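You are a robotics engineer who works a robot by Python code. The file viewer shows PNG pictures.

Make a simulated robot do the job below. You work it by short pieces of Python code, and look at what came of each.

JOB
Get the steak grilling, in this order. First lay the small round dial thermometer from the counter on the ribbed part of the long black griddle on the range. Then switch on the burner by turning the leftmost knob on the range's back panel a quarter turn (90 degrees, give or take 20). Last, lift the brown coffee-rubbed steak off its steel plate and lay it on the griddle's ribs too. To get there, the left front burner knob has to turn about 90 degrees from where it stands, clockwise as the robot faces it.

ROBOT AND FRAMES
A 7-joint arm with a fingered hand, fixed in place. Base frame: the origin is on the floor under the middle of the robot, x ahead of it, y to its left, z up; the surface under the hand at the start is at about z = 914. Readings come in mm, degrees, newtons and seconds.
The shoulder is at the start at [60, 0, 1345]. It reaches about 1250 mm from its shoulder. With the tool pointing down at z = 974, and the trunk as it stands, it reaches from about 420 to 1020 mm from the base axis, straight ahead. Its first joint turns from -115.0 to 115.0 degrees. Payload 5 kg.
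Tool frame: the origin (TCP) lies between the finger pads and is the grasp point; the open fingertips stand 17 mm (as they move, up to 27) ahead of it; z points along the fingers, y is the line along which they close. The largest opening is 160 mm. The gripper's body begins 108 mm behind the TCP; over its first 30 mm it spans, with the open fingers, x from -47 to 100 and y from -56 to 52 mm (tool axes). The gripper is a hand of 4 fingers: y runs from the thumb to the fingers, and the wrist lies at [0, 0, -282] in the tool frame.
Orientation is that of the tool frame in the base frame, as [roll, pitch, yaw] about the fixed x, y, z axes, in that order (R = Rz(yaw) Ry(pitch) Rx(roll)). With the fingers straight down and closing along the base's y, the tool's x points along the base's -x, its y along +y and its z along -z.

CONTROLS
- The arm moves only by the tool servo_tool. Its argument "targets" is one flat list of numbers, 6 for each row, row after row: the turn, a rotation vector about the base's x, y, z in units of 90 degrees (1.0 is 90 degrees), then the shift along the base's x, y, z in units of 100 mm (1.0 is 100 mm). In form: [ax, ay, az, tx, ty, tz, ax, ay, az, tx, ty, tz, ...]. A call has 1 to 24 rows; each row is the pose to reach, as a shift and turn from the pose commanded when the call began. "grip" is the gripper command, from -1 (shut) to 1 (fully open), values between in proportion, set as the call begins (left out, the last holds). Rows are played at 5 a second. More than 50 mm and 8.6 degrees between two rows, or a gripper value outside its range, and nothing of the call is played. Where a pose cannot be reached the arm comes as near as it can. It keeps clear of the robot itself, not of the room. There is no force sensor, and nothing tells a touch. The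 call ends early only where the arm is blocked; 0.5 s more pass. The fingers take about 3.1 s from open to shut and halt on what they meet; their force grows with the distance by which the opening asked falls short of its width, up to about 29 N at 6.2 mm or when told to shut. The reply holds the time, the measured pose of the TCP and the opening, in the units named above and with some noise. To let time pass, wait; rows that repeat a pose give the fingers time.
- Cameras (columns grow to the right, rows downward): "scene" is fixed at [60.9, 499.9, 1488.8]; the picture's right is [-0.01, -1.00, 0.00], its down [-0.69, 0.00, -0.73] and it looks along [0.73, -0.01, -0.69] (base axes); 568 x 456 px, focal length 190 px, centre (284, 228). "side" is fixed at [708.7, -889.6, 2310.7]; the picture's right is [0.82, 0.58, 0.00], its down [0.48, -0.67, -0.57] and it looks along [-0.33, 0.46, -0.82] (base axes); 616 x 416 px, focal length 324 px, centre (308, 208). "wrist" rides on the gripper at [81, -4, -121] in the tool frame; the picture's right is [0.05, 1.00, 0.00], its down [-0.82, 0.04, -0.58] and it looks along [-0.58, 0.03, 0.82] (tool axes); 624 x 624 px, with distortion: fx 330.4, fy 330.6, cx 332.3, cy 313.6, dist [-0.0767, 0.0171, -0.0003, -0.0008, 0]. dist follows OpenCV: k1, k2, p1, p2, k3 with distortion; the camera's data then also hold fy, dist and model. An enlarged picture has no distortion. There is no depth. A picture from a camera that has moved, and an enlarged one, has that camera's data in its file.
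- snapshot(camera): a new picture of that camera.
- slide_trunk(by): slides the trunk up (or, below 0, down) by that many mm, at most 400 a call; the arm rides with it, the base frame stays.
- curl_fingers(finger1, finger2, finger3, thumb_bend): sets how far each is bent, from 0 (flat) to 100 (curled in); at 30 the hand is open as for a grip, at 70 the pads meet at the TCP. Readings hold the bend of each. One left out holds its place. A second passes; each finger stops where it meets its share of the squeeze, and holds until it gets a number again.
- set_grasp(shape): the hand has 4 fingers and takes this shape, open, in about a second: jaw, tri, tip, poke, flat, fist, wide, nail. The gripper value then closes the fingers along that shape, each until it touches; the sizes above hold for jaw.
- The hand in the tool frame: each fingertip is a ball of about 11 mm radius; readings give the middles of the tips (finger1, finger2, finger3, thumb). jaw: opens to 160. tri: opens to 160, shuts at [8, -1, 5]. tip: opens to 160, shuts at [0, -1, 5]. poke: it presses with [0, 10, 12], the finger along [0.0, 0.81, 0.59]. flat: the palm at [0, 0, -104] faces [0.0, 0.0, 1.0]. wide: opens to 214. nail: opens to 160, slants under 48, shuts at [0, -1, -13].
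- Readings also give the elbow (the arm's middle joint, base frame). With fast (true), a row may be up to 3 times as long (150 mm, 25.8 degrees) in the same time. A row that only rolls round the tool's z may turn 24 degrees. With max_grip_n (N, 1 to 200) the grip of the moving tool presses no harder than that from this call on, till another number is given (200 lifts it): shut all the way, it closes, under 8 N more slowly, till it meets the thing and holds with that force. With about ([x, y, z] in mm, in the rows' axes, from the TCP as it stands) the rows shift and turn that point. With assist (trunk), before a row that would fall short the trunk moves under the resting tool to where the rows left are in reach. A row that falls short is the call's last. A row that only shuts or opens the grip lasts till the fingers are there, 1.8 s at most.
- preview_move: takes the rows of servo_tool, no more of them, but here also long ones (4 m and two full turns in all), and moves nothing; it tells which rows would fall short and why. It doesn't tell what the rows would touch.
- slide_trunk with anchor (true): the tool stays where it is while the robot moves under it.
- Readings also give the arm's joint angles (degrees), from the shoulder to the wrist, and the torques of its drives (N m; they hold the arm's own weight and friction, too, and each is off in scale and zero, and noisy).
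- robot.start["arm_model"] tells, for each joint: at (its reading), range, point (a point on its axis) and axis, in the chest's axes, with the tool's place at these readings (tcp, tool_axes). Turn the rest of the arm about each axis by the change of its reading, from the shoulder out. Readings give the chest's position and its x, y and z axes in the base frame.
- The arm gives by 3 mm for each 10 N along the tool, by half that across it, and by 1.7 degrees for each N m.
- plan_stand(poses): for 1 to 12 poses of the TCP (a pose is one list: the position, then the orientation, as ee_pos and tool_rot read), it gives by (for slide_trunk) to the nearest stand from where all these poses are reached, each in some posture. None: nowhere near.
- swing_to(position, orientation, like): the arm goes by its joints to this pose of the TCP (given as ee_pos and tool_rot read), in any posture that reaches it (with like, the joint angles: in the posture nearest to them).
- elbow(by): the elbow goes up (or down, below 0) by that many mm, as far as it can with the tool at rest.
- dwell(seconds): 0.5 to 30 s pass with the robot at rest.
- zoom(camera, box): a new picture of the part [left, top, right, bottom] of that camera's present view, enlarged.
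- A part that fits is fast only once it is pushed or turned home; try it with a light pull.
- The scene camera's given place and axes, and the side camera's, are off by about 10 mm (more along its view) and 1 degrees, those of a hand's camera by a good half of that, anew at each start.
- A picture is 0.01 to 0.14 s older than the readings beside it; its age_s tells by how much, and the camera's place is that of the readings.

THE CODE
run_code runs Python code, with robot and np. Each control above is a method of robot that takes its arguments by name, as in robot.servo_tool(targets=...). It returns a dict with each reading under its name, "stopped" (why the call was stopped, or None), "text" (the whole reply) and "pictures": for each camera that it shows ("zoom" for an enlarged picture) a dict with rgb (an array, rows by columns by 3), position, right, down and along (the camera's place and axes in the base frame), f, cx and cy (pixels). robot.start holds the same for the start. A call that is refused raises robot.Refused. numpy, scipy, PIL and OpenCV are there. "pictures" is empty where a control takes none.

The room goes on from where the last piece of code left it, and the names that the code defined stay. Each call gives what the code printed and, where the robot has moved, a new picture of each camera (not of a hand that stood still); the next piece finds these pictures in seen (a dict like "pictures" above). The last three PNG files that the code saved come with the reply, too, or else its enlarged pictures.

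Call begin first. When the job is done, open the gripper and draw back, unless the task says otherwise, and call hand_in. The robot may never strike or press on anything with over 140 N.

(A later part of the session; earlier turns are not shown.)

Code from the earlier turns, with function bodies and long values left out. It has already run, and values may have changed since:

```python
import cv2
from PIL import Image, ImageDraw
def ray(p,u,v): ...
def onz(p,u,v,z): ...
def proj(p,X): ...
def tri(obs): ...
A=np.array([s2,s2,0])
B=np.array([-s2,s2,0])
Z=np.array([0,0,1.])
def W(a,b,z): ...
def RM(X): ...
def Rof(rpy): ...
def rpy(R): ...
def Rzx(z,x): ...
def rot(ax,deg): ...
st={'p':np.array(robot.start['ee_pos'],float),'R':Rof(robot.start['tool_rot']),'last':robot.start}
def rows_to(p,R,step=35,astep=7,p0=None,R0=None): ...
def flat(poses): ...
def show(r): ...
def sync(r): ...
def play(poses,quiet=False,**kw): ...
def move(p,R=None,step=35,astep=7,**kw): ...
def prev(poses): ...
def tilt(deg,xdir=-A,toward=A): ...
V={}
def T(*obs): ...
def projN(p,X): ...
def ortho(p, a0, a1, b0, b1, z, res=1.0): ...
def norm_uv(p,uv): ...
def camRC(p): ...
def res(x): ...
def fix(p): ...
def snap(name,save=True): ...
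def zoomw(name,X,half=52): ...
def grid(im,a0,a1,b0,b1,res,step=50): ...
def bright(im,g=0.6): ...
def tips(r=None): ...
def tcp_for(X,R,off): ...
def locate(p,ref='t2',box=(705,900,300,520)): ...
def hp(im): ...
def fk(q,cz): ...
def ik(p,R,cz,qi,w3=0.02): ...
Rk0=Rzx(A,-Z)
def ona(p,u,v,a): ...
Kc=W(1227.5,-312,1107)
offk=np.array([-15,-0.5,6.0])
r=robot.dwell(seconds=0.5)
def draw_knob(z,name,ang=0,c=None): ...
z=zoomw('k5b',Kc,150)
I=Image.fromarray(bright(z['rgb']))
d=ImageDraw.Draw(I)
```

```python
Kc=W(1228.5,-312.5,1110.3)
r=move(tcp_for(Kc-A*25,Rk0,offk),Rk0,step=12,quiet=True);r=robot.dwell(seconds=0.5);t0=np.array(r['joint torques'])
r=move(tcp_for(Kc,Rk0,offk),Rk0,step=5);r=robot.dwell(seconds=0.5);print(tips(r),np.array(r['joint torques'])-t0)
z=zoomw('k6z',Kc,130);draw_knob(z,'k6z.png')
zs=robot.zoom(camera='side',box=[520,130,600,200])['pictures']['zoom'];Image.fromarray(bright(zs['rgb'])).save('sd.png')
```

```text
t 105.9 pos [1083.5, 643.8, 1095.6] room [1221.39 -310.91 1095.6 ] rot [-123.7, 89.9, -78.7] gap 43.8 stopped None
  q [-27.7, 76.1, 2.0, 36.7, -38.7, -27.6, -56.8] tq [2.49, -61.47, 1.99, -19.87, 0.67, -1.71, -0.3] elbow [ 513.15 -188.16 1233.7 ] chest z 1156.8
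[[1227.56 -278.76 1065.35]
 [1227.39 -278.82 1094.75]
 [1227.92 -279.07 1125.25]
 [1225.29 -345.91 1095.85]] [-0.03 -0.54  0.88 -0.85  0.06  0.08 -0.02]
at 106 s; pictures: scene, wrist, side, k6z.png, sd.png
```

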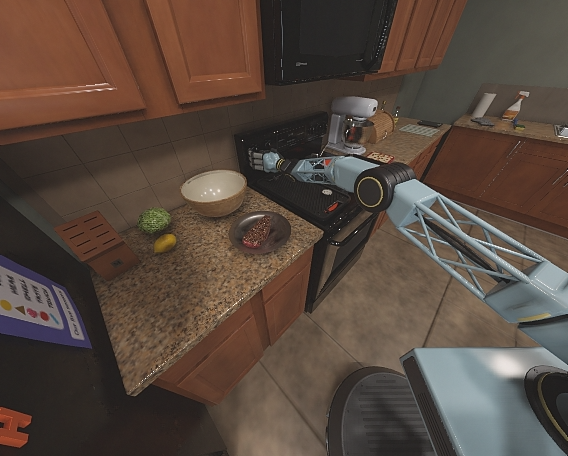

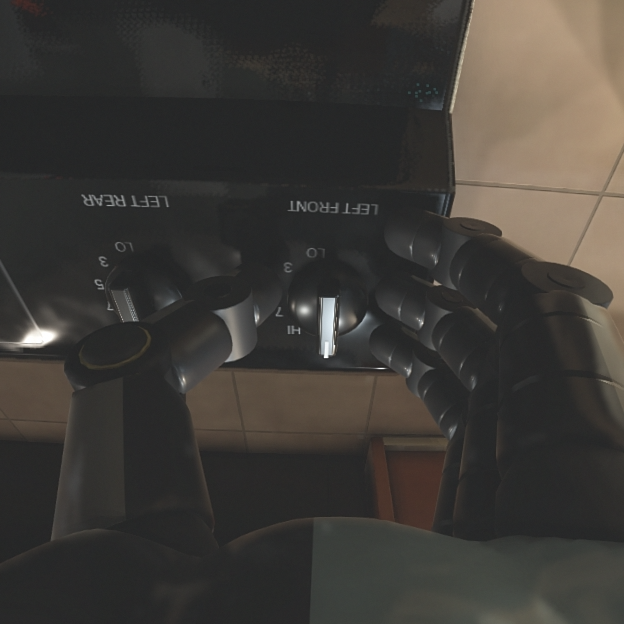

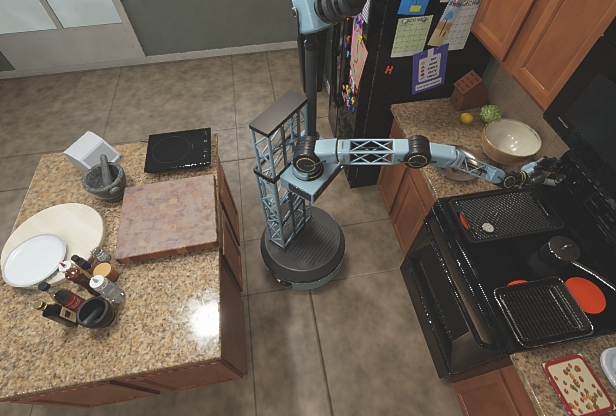

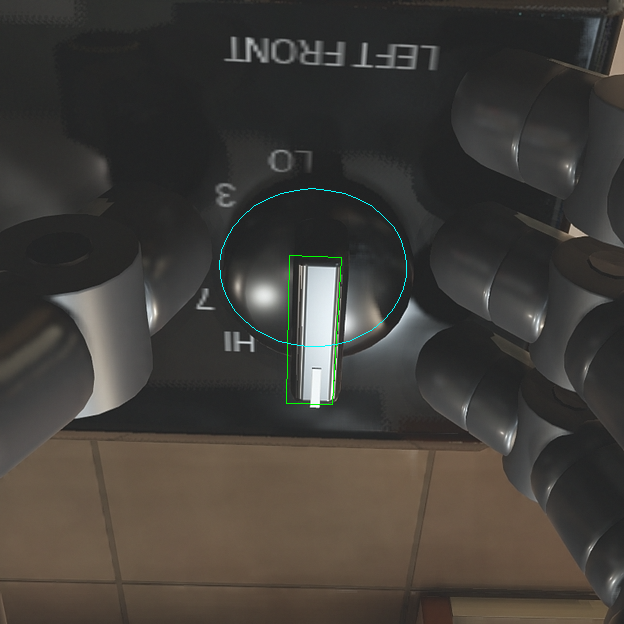

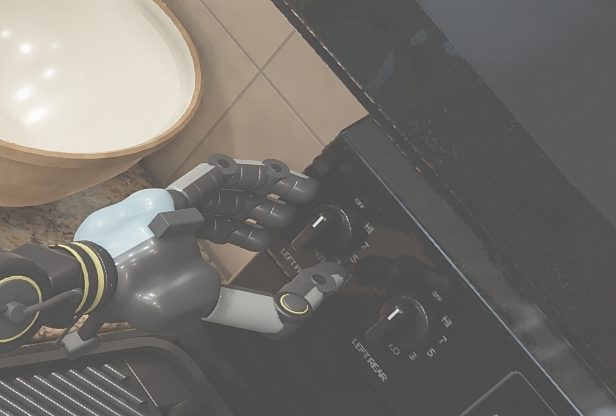

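```python
Kc=W(1228.5,-312.0,1110.8)
r=move(tcp_for(Kc,Rk0,offk),Rk0,quiet=True)
r=robot.servo_tool(targets=[0]*6*6,grip=-0.93,max_grip_n=14);r=robot.dwell(seconds=0.7);show(r);print(r['fingertips'],r['bend'])
z=zoomw('k7z',Kc,130);Image.fromarray(bright(z['rgb'])).save('k7z.png')
def arc(a0,a1,n): 
    out=[]
    for t in np.linspace(a0,a1,n+1)[1:]:
        R=rot(A,t)@Rk0;out.append((tcp_for(Kc,R,offk),R))
    return out
prev(arc(0,95,19))
zs=robot.zoom(camera='side',box=[520,130,600,200])['pictures']['zoom'];Image.fromarray(bright(zs['rgb'])).save('sd.png')
```

```text
t 109.6 pos [1083.0, 643.7, 1095.1] room [1220.96 -310.63 1095.1 ] rot [-86.8, 89.9, -41.7] gap 13.7 stopped None
  q [-27.6, 76.1, 2.1, 36.8, -38.8, -27.8, -56.7] tq [3.26, -62.1, 1.54, -20.46, 0.96, -1.57, -0.39] elbow [ 513.15 -188.16 1233.7 ] chest z 1156.7
[[29.6, 12.0, 5.7], [-0.1, 20.7, 5.8], [-29.6, 20.2, 6.7], [-0.1, -18.6, 3.7]] [70.0, 65.0, 65.0, 67.0]
every row is in reach
fingertips at the last pose, as now bent (base frame): [[1056.0, 679.0, 1126.0], [1079.0, 658.0, 1132.0], [1101.0, 637.0, 1129.0], [1075.0, 659.0, 1094.0]]
at 110 s; pictures: scene, wrist, side, k7z.png, sd.png
```

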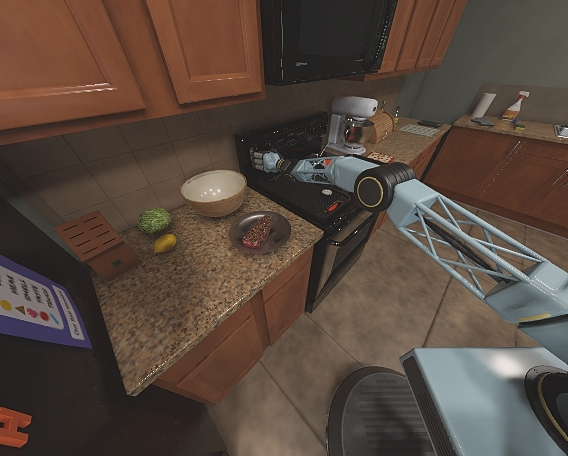

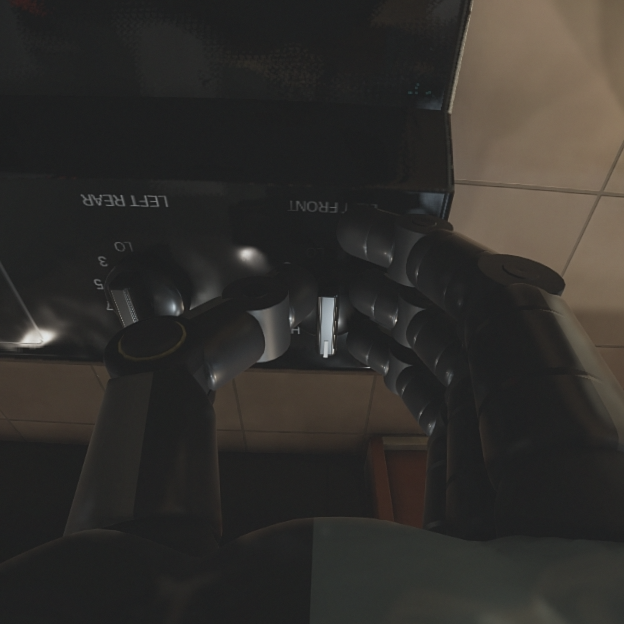

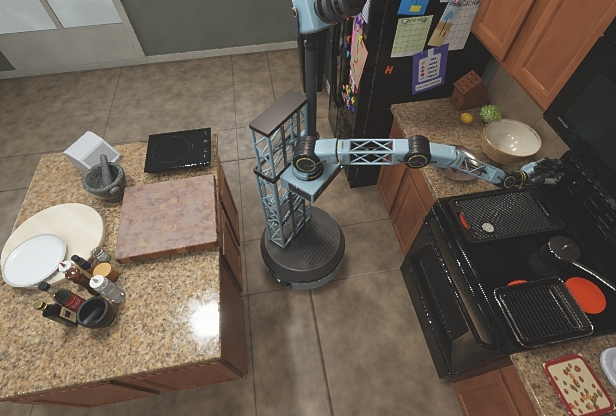

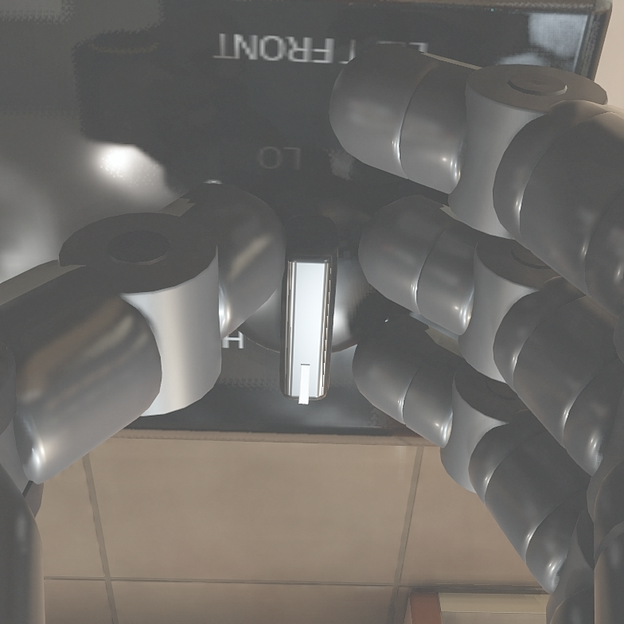

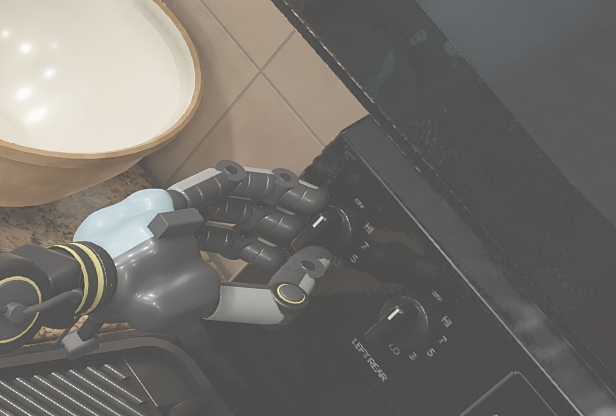

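```python
r=robot.servo_tool(targets=[0]*6*3,grip=-0.68)
Kc=W(1225.3,-312.0,1110.8)
r=move(tcp_for(Kc,Rk0,offk),Rk0,quiet=True)
r=robot.servo_tool(targets=[0]*6*6,grip=-0.93,max_grip_n=14);r=robot.dwell(seconds=0.7);show(r);print(r['fingertips'],r['bend'])
z=zoomw('k7z',Kc,130);Image.fromarray(bright(z['rgb'])).save('k7z.png')
```

```text
t 114.6 pos [1081.9, 640.7, 1095.3] room [1218.06 -311.98 1095.3 ] rot [-54.7, 89.7, -9.6] gap 7.3 stopped None
  q [-27.6, 75.4, 2.0, 38.4, -37.8, -28.6, -57.9] tq [3.43, -61.34, 1.68, -20.5, 0.95, -1.28, -0.35] elbow [ 512.58 -188.44 1242.5 ] chest z 1156.7
[[30.2, 9.7, 4.9], [0.2, 14.5, 5.9], [-29.8, 12.1, 6.0], [-0.7, -15.3, 3.4]] [70.0, 68.0, 69.0, 68.0]
at 115 s; pictures: scene, wrist, side, k7z.png
```

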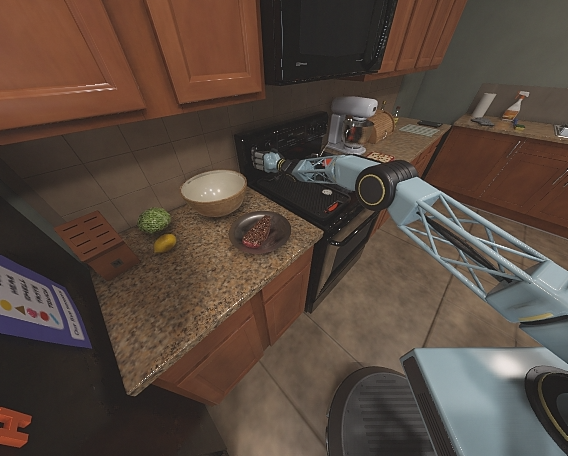

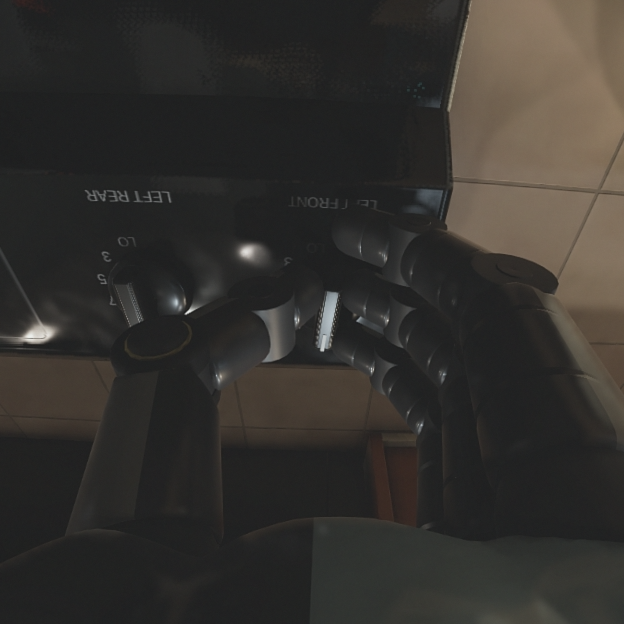

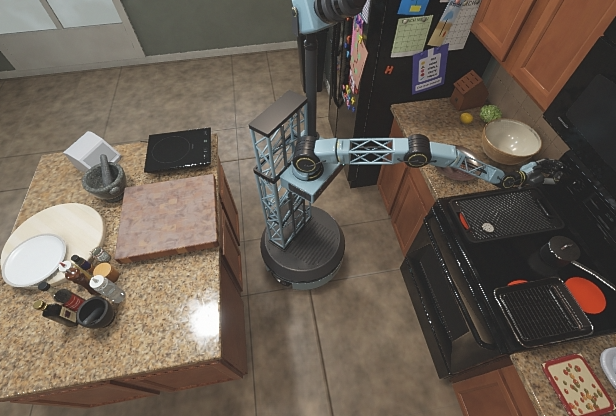

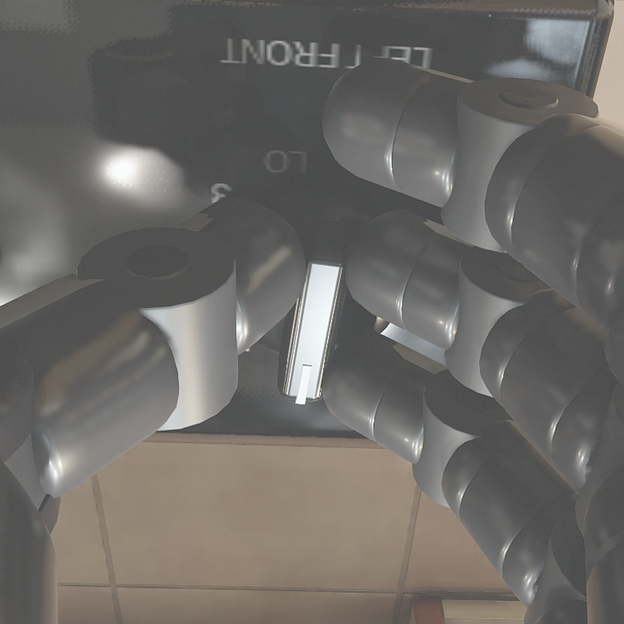

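```python
r=play(arc(0,40,10));print(r['fingertips'])
z=zoomw('k8z',Kc,130);Image.fromarray(bright(z['rgb'])).save('k8z.png')
zs=robot.zoom(camera='side',box=[520,130,600,200])['pictures']['zoom'];Image.fromarray(bright(zs['rgb'])).save('sd.png')
```

```text
t 117.1 pos [1074.2, 647.6, 1099.8] room [1217.5  -301.65 1099.8 ] rot [89.7, 50.2, 134.9] gap 6.7 stopped None
  q [-23.9, 75.1, 15.2, 39.9, -40.9, -25.9, -27.6] tq [2.74, -62.54, 5.12, -20.81, 0.62, -1.51, -0.28] elbow [ 506.01 -211.71 1246.3 ] chest z 1156.8
[[30.2, 9.7, 4.9], [0.2, 14.5, 5.9], [-29.8, 12.1, 6.0], [0.4, -15.3, 4.1]]
at 117 s; pictures: scene, wrist, side, k8z.png, sd.png
```

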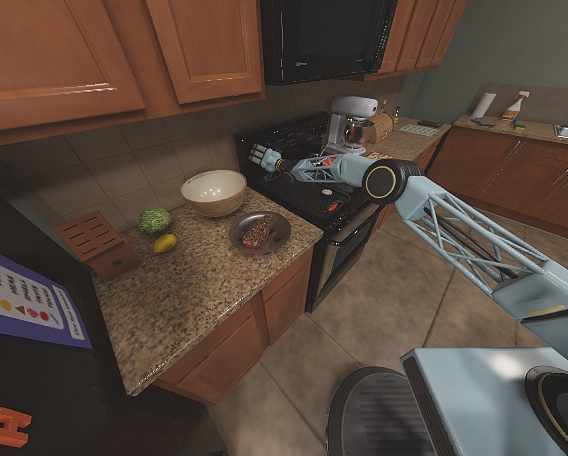

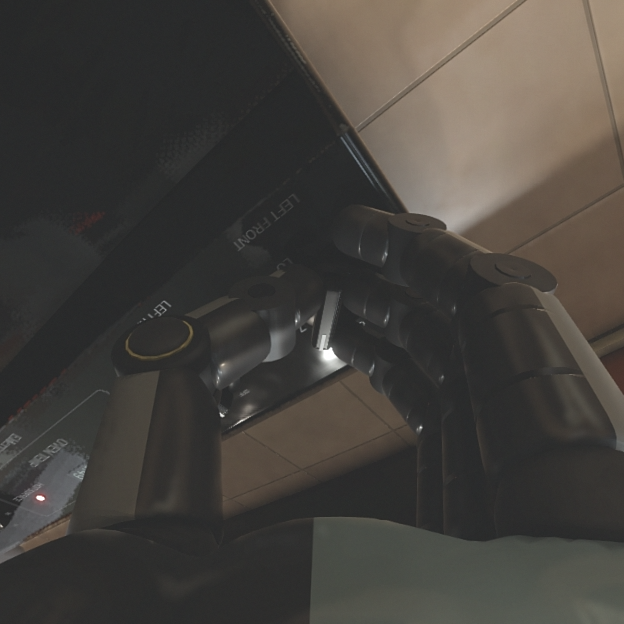

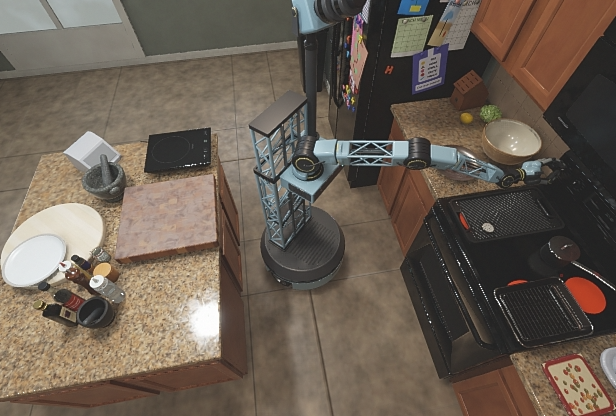

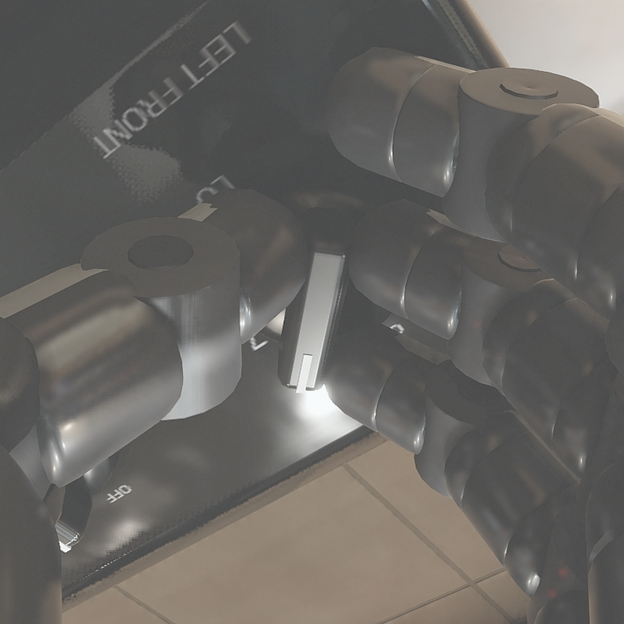

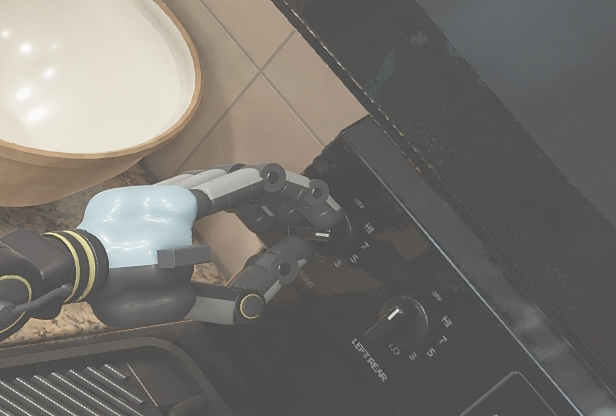

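```python
r=play(arc(40,84,11));print(r['fingertips'])
z=zoomw('k9z',Kc,130);Image.fromarray(bright(z['rgb'])).save('k9z.png')
def front(p,name,a=1221,c=(-312,1110.5),h=45,res=0.15):
    bb=np.arange(c[0]+h,c[0]-h,-res);zz=np.arange(c[1]+h,c[1]-h,-res)
    G=a*A+bb[None,:,None]*B+zz[:,None,None]*Z
    uv=projN(p,G).astype(np.float32);im=cv2.remap(p['rgb'],uv[...,0],uv[...,1],cv2.INTER_CUBIC)
    I=Image.fromarray(bright(im));d=ImageDraw.Draw(I);n=len(bb)/2
    d.line([(0,n),(60,n)],fill=(0,255,0));d.line([(2*n-60,n),(2*n,n)],fill=(0,255,0));d.line([(n,0),(n,60)],fill=(0,255,0));d.line([(n,2*n-60),(n,2*n)],fill=(0,255,0))
    I.save(name)
front(z,'f.png')
```

```text
t 119.7 pos [1069.7, 650.8, 1110.9] room [1216.58 -296.21 1110.9 ] rot [89.9, 6.1, 134.7] gap 6.8 stopped None
  q [-18.7, 76.1, 32.5, 41.1, -44.4, -21.3, 3.6] tq [4.19, -58.53, 7.62, -17.13, 0.33, -1.33, -0.51] elbow [ 495.19 -238.93 1238.8 ] chest z 1156.2
[[29.8, 10.7, 4.8], [0.2, 14.5, 5.9], [-30.4, 13.2, 5.9], [0.3, -16.2, 3.8]]
at 120 s; pictures: scene, wrist, side, k9z.png, f.png
```

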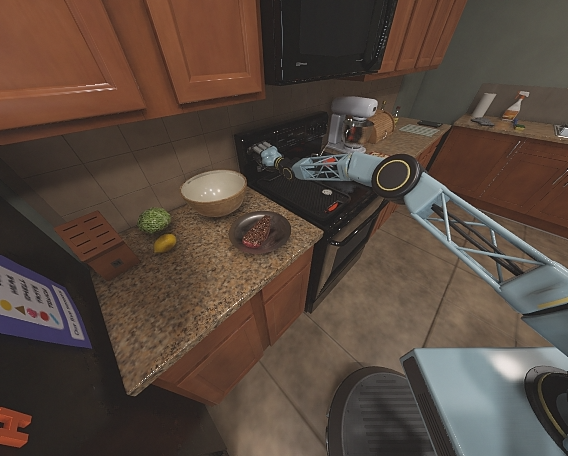

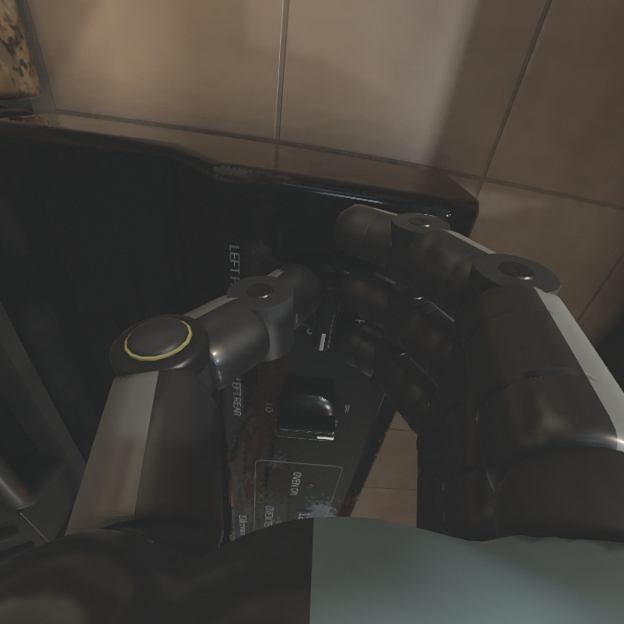

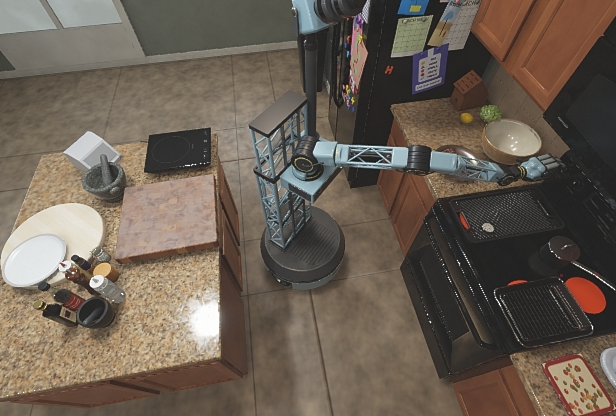

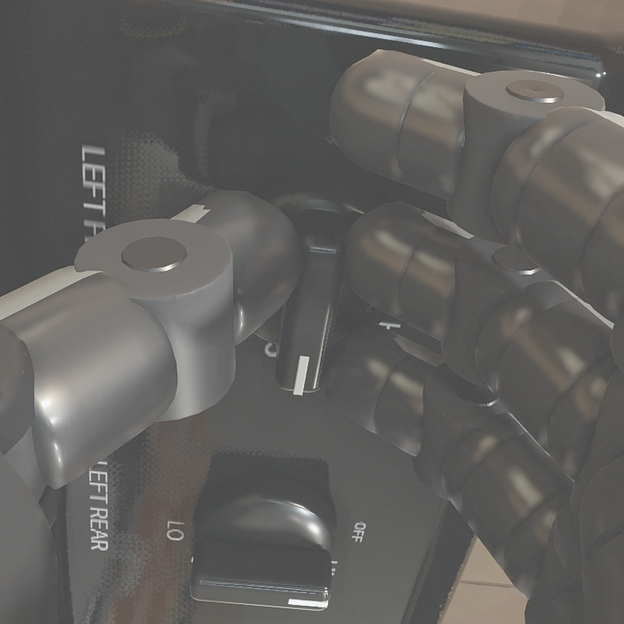

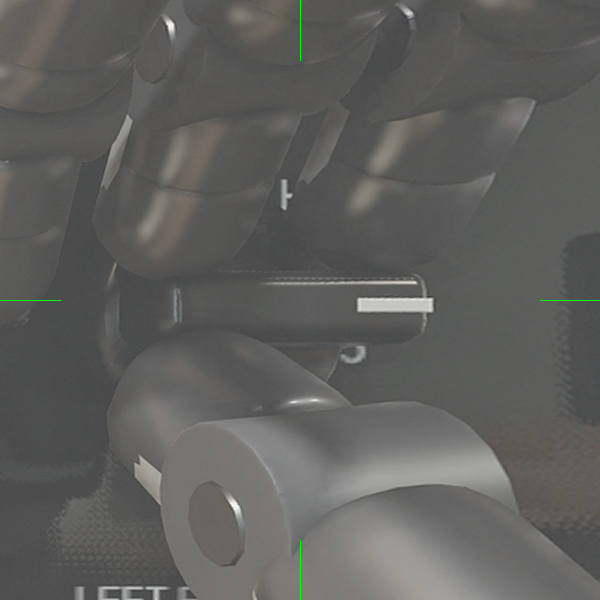

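```python
r=robot.servo_tool(targets=[0]*6*5,grip=-0.5);r=robot.dwell(seconds=0.5);print(r['finger_gap'],r['fingertips'])
R84=st['R'].copy()
r=move(st['p']-A*40,R84,step=8)
r=move(W(1080,-330,1125),R84,step=20)
r=move(W(1000,-320,1130),Rk0,step=20)
z=zoomw('k10z',W(1230,-355,1110),75);front(z,'f.png',c=(-358,1110),h=85,res=0.28)
```

```text
39.3 [[30.5, 29.7, 5.5], [-0.5, 31.2, 6.8], [-29.9, 29.9, 6.9], [0.1, -33.2, 3.6]]
t 124.0 pos [1044.2, 623.4, 1109.2] room [1179.17 -297.55 1109.2 ] rot [90.2, 6.0, 134.9] gap 39.3 stopped None
  q [-15.5, 70.0, 30.4, 54.8, -35.4, -27.7, -3.5] tq [2.75, -59.18, 10.01, -16.27, -0.18, -2.04, -0.38] elbow [ 471.85 -260.43 1292.8 ] chest z 1156.6
t 125.6 pos [998.3, 531.2, 1123.9] room [1081.52 -330.29 1123.9 ] rot [90.2, 6.1, 134.9] gap 39.3 stopped None
  q [-6.3, 60.0, 31.2, 76.3, -33.1, -36.8, -6.9] tq [2.35, -53.57, 11.45, -15.52, -0.22, -1.9, -0.34] elbow [ 408.64 -306.81 1373.9 ] chest z 1155.2
t 128.5 pos [933.5, 481.9, 1129.1] room [1000.84 -319.33 1129.1 ] rot [73.5, 89.9, 118.5] gap 39.3 stopped None
  q [-21.6, 48.3, 1.4, 91.8, -28.5, -53.3, -73.0] tq [2.08, -49.38, 2.46, -15.56, 0.62, -1.87, -0.21] elbow [ 411.18 -198.91 1456.5 ] chest z 1155.2
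at 128 s; pictures: scene, wrist, side, k10z.png, f.png
```

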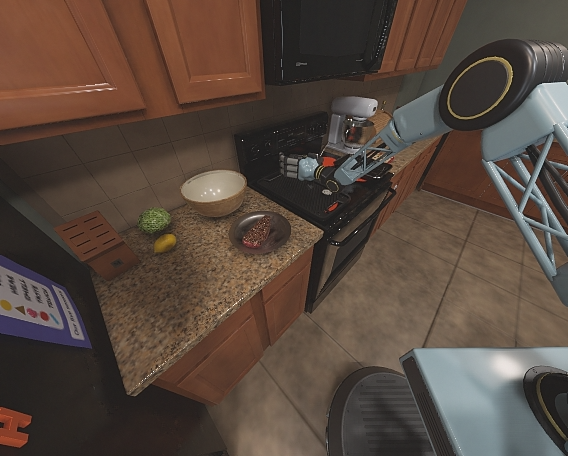

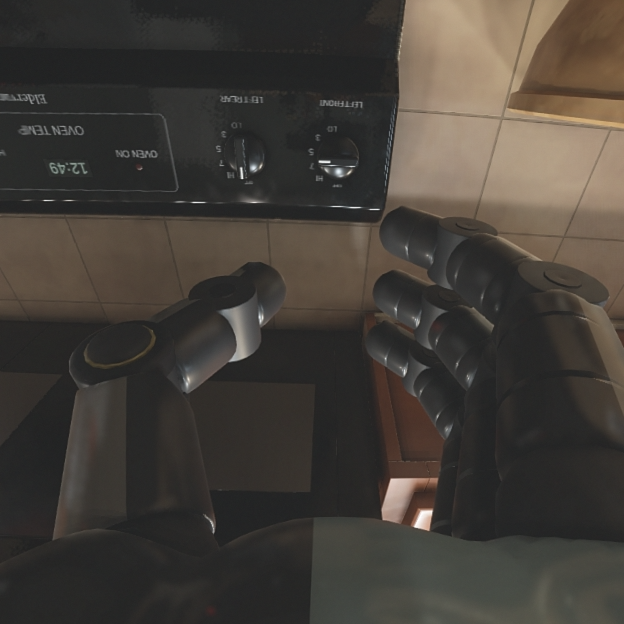

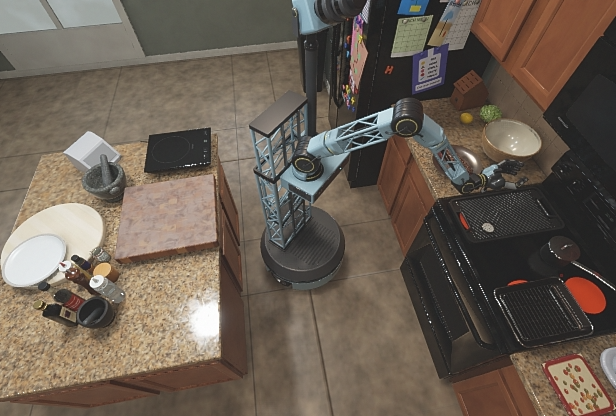

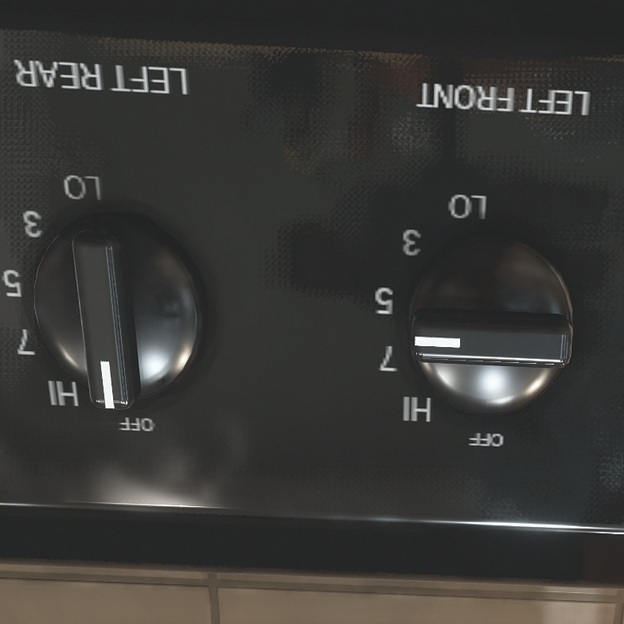

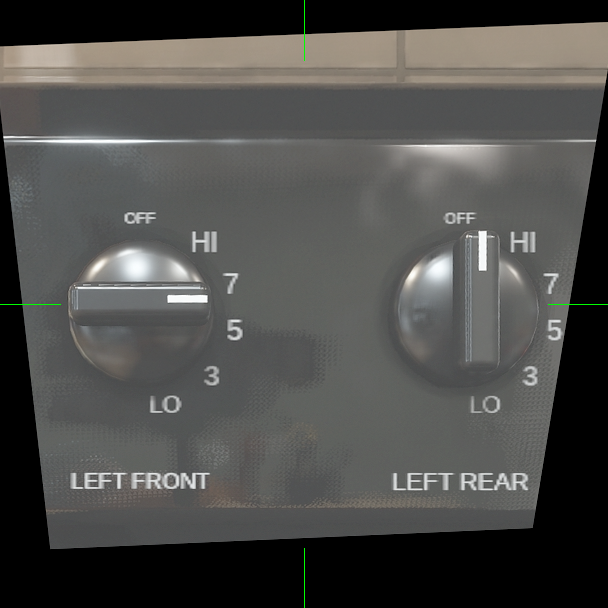

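```python
r=move(W(860,-300,1190),Rk0,step=30)
r=robot.slide_trunk(by=130,anchor=True);show(r);sync(r)
qn=np.array(r['joint angles']);cz=r['chest position'][2]
pd=W(780,-200,1150);Rd=tilt(0)
q,e=ik(pd,Rd,cz,np.array([-30,35,0,90,0,50,-75.]));print(q,e)
for s in np.linspace(0,1,6):
    p,R,pts=fk(qn+(q-qn)*s,cz);print(RM(p),RM(pts[5]),RM(pts[3]))
r=robot.swing_to(position=[float(x) for x in pd],orientation=[float(x) for x in rpy(Rd)],like=[float(x) for x in q]);show(r);sync(r)
r=move(W(830,-60,1090),Rd,grip=1,max_grip_n=200);r=robot.dwell(seconds=1)
snap('s3',False);zoomw('s3z',W(905,-35,945),150)
```

```text
t 130.1 pos [820.7, 396.6, 1186.7] room [ 860.76 -299.88 1186.7 ] rot [97.2, 89.7, 142.3] gap 39.3 stopped None
  q [-19.1, 32.8, 0.3, 114.1, -29.8, -60.5, -74.1] tq [2.6, -40.24, 1.35, -13.65, 0.44, -2.01, -0.25] elbow [ 321.8  -176.14 1554.2 ] chest z 1155.2
t 132.6 pos [820.2, 396.8, 1186.6] room [ 860.55 -299.39 1186.6 ] rot [84.4, 89.7, 129.5] gap 39.3 stopped None
  q [-18.9, 45.8, 0.6, 112.9, -27.4, -70.8, -80.5] tq [2.24, -44.65, 1.45, -9.78, 0.33, -1.84, -0.24] elbow [ 388.63 -208.74 1600.2 ] chest z 1282.8
[ -32.96   38.51    0.     84.53   -0.01   56.98 -102.05] 1.5599182938091045e-13
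[ 860.94 -299.63 1186.87] [ 579.24 -299.95 1186.39] [ 390.77 -212.83 1600.02]
[ 895.61 -321.84 1139.59] [ 629.04 -290.58 1225.14] [ 391.14 -192.37 1609.8 ]
[ 898.94 -328.57 1107.  ] [ 675.13 -275.5  1269.63] [ 390.13 -172.21 1619.36]
[ 876.38 -310.54 1094.23] [ 716.36 -255.01 1319.32] [ 387.77 -152.44 1628.7 ]
[ 834.65 -265.65 1106.81] [ 751.64 -229.6  1373.58] [ 384.11 -133.15 1637.82]
[ 780. -200. 1150.] [ 780.01 -199.95 1431.7 ] [ 379.17 -114.45 1646.7 ]
t 137.9 pos [692.6, 411.0, 1149.8] room [ 780.36 -199.12 1149.8 ] rot [-179.8, 0.3, -135.1] gap 39.4 stopped None
  q [-31.6, 38.5, 2.1, 84.9, -1.6, 56.4, -100.9] tq [2.1, -45.27, 1.46, -16.72, -0.1, 0.4, -0.32] elbow [ 379.93 -122.12 1648.8 ] chest z 1285.4
t 139.4 pos [629.1, 544.5, 1088.5] room [ 829.86  -59.82 1088.5 ] rot [179.9, -0.3, -134.9] gap 118.5 stopped None
  q [-42.3, 45.8, 2.3, 79.5, -1.9, 55.0, -90.1] tq [3.04, -49.4, 1.35, -15.5, 0.05, 0.26, -0.49] elbow [ 430.91  -60.67 1599.7 ] chest z 1285.4
at 140 s; pictures: scene, wrist, side, s3z.png
```

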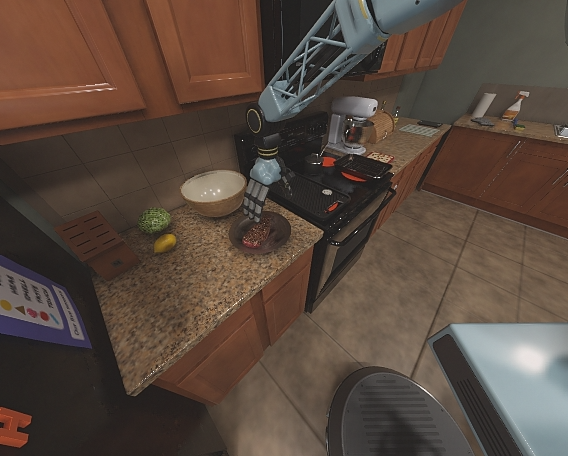

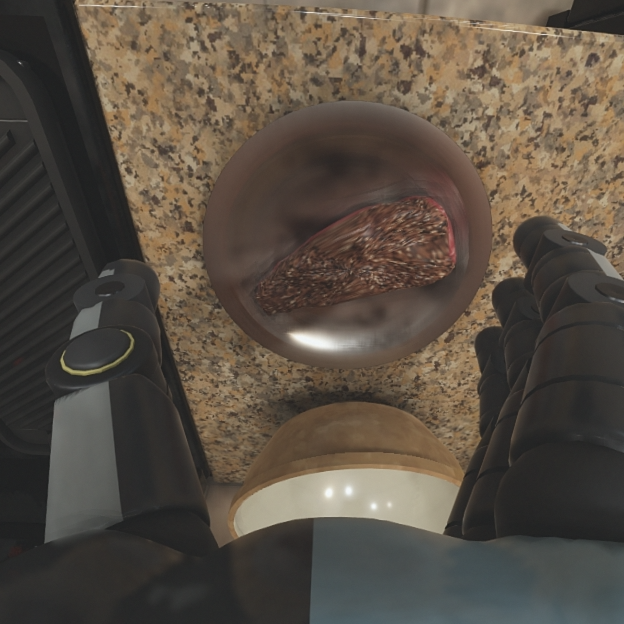

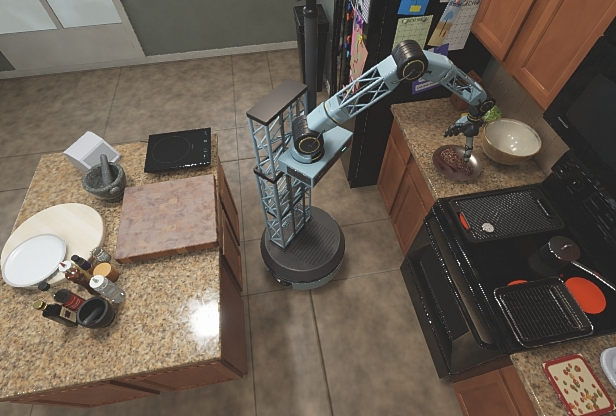

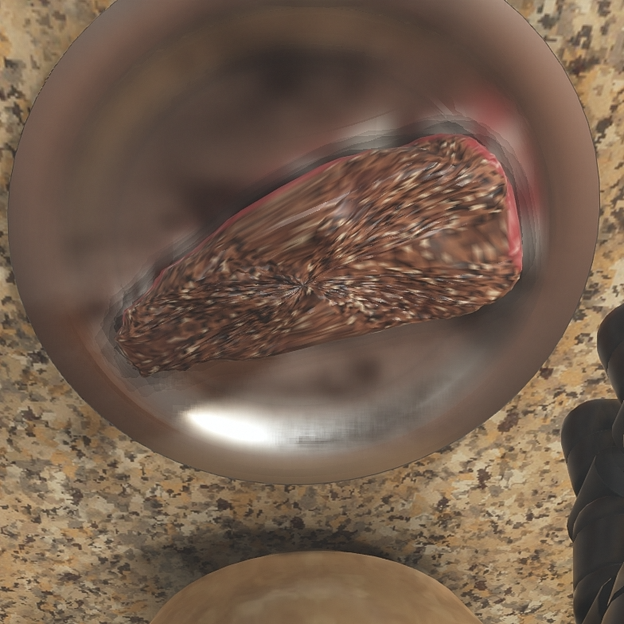

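```python
Cs=W(905,-25,945)
r=move(W(860,-130,1080),rot(Z,-35)@Rd);zoomw('s4z',Cs,150)
Rs=rot(Z,-68)@Rd
r=move(W(900,-60,1080),Rs);zoomw('s5z',Cs,150)
r=move(W(880,30,1070),Rs);zoomw('s6z',Cs,150)
```

```text
t 141.9 pos [700.1, 515.8, 1080.2] room [ 859.77 -130.32 1080.2 ] rot [179.9, -0.5, -170.0] gap 159.4 stopped None
  q [-41.4, 50.3, -4.9, 72.1, 4.8, 58.2, -64.3] tq [2.04, -51.5, -0.2, -16.04, -0.11, 0.22, -0.43] elbow [ 451.91  -70.36 1569.3 ] chest z 1285.4
t 143.5 pos [678.9, 593.3, 1079.0] room [ 899.58  -60.53 1079.  ] rot [179.9, -0.3, 157.1] gap 159.4 stopped None
  q [-50.2, 54.8, -12.8, 64.1, 12.1, 62.3, -30.0] tq [2.52, -53.06, -2.35, -16.55, -0.24, 0.27, -0.49] elbow [ 475.6   -12.02 1538.4 ] chest z 1285.7
t 144.6 pos [602.6, 641.2, 1070.4] room [ 879.5    27.29 1070.4 ] rot [179.9, 0.0, 157.1] gap 159.4 stopped None
  q [-56.3, 53.3, -12.2, 68.3, 11.5, 59.5, -24.1] tq [1.77, -52.76, -2.16, -16.17, 0.04, 0.23, -0.44] elbow [ 462.8    31.47 1549.9 ] chest z 1285.7
at 145 s; pictures: scene, wrist, side, s4z.png, s5z.png, s6z.png
```

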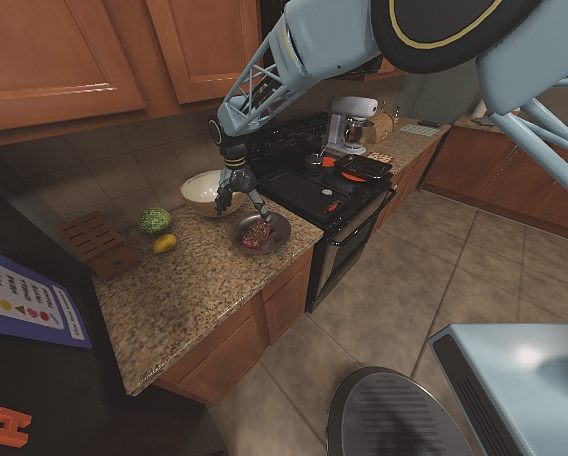

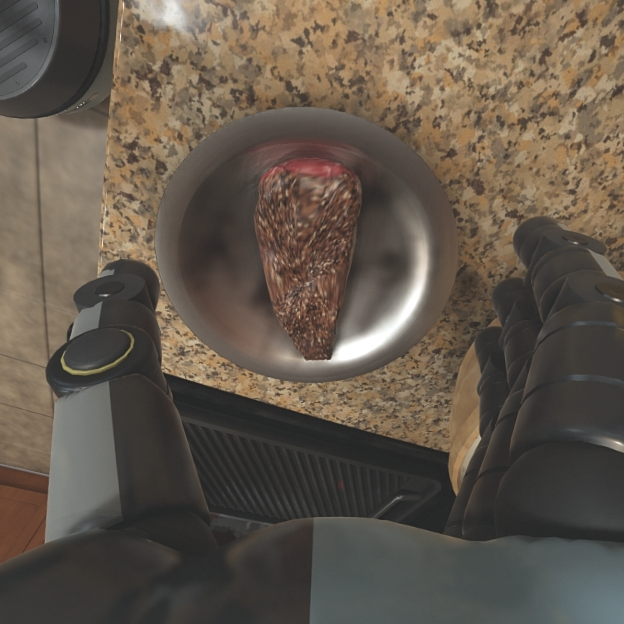

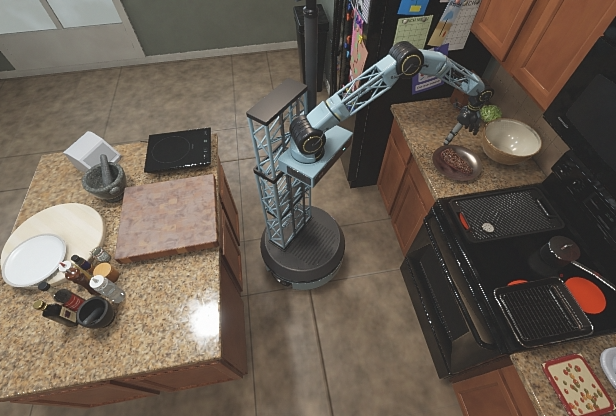

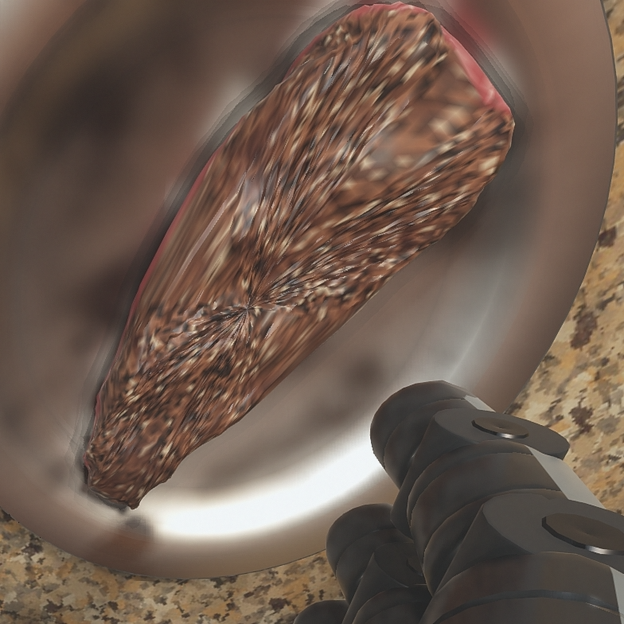

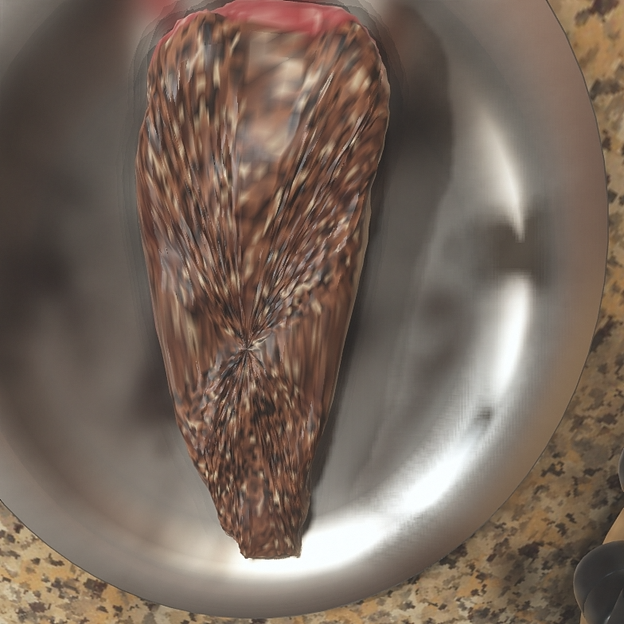

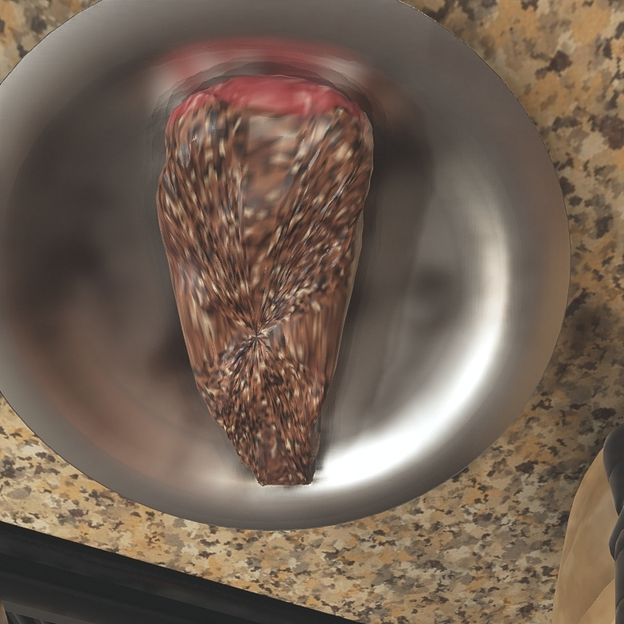

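```python
box=(790,1010,-150,100);rs=0.5
vs=['s3z','s4z','s5z','s6z','s1z']
zs_=np.arange(916,975,1.0);sc_=[]
def nrm(im):
    g=cv2.cvtColor(im,cv2.COLOR_RGB2GRAY).astype(np.float32);g=cv2.GaussianBlur(g,(0,0),1.3)
    m=cv2.GaussianBlur(g,(0,0),6);g=g-m;return g/np.sqrt(cv2.GaussianBlur(g*g,(0,0),6)+4)
for z in zs_:
    G=[nrm(ortho(V[n],*box,z,rs)[0]) for n in vs]
    c=sum(G[i]*G[j] for i in range(len(G)) for j in range(i))/10
    sc_.append(cv2.GaussianBlur(c,(0,0),6))
sc_=np.array(sc_);H=zs_[sc_.argmax(0)];Q=sc_.max(0)
col=cv2.applyColorMap(((H-916)/59*255).astype(np.uint8),cv2.COLORMAP_TURBO)[...,::-1].copy();col[Q<0.22]=0
I1=grid(col,*box,rs,step=20);d=ImageDraw.Draw(I1)
for a in range(800,1010,20):
    for b in range(-140,100,20):
        i,j=int((box[1]-a)/rs),int((box[3]-b)/rs)
        if Q[i,j]>0.22: d.text((j-8,i+2),str(int(H[i,j])),fill=(255,255,255))
I2=grid(ortho(V['s5z'],*box,935,rs)[0],*box,rs,step=20);I3=grid(ortho(V['s3z'],*box,935,rs)[0],*box,rs,step=20)
Image.fromarray(np.hstack([np.array(I1),np.array(I2),np.array(I3)])).save('o.png')
print('pole',T(('s3z',303,288),('s4z',248,310),('s5z',247,348),('s6z',258,337)))
snap('s6',False)
for z in (925,935,945):
    for n,pts in (('s3',[(203,235),(492,230),(350,100),(345,368)]),('s6',[(156,245),(458,250),(306,107),(312,382)])):
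        P=np.array([RM(onz(V[n],*q,z)) for q in pts])[:,:2]
        c=np.linalg.lstsq(np.c_[2*P,np.ones(4)],(P**2).sum(1),rcond=None)[0];print(z,n,c[:2],np.sqrt(c[2]+c[0]**2+c[1]**2))
```

```text
pole (array([886.01, -39.32, 952.32]), [0.7, 0.2, 0.6, 0.2])
925 s3 [893.66 -38.08] 139.2691407198026
925 s6 [889.99 -45.22] 139.74600696443846
935 s3 [888.69 -38.92] 134.4910140983071
935 s6 [888.37 -39.89] 134.63216190116367
945 s3 [883.73 -39.76] 129.7128874768194
945 s6 [886.75 -34.55] 129.5183168378994
at 145 s; pictures: o.png
```

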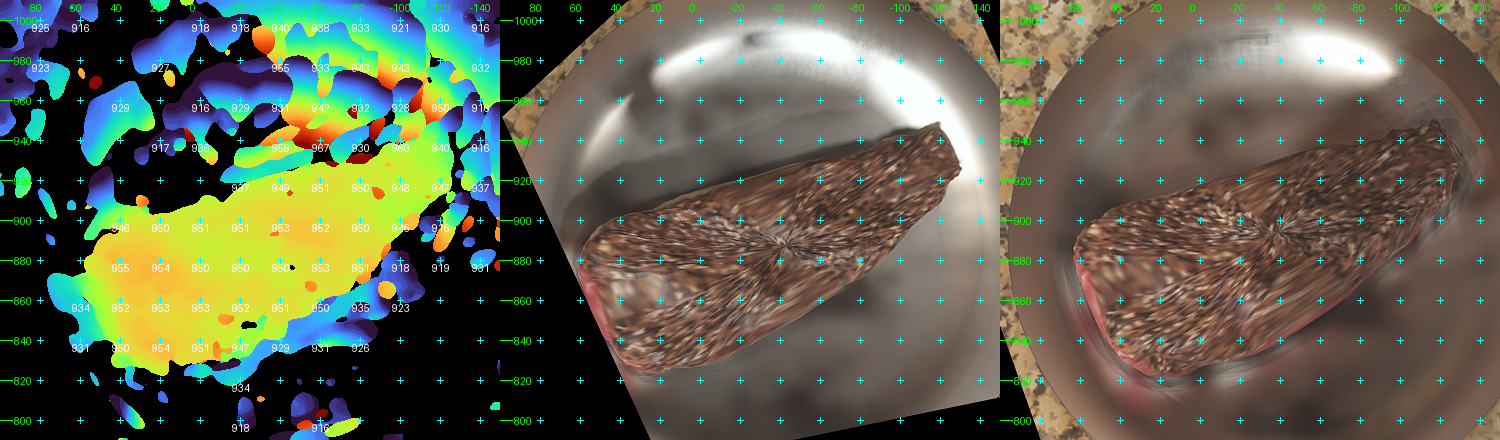

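```python
Rs=rot(Z,-69.5)@Rd
offs=np.array([0,-0.5,5.2])
Cs=W(877,-19,933.5)
r=move(tcp_for(Cs+Z*100,Rs,offs),Rs,step=20,grip=0.33);r=robot.dwell(seconds=0.8)
r=move(tcp_for(Cs+Z*35,Rs,offs),Rs,step=15);r=robot.dwell(seconds=0.5);t0=np.array(r['joint torques']);print(tips(r))
p=snap('s7',False)
I=grid(ortho(p,*box,940,rs)[0],*box,rs,step=20);d=ImageDraw.Draw(I)
for t in tips(r):
    u,v=(box[3]-t[1])/rs,(box[1]-t[0])/rs;d.ellipse([u-22,v-22,u+22,v+22],outline=(0,255,0))
I.save('o.png')
```

```text
t 145.7 pos [635.4, 605.7, 1038.9] room [ 877.59  -21.   1038.9 ] rot [179.8, -0.4, 155.7] gap 117.0 stopped None
  q [-52.7, 54.6, -11.7, 70.1, 11.9, 56.4, -26.4] tq [2.35, -52.49, -2.79, -16.28, -0.19, 0.11, -0.34] elbow [ 471.15    6.43 1539.7 ] chest z 1285.7
t 148.0 pos [635.3, 606.8, 973.5] room [878.3  -20.15 973.5 ] rot [179.8, -0.2, 155.7] gap 106.0 stopped None
  q [-52.8, 59.1, -11.7, 70.1, 13.3, 52.1, -27.2] tq [2.66, -53.78, -2.58, -14.3, -0.02, 0.22, -0.46] elbow [ 492.15    9.48 1504.  ] chest z 1285.7
[[927.54  30.86 968.34]
 [937.76   2.65 968.53]
 [948.29 -25.76 968.03]
 [816.54 -43.48 969.05]]
at 149 s; pictures: scene, wrist, side, o.png
```

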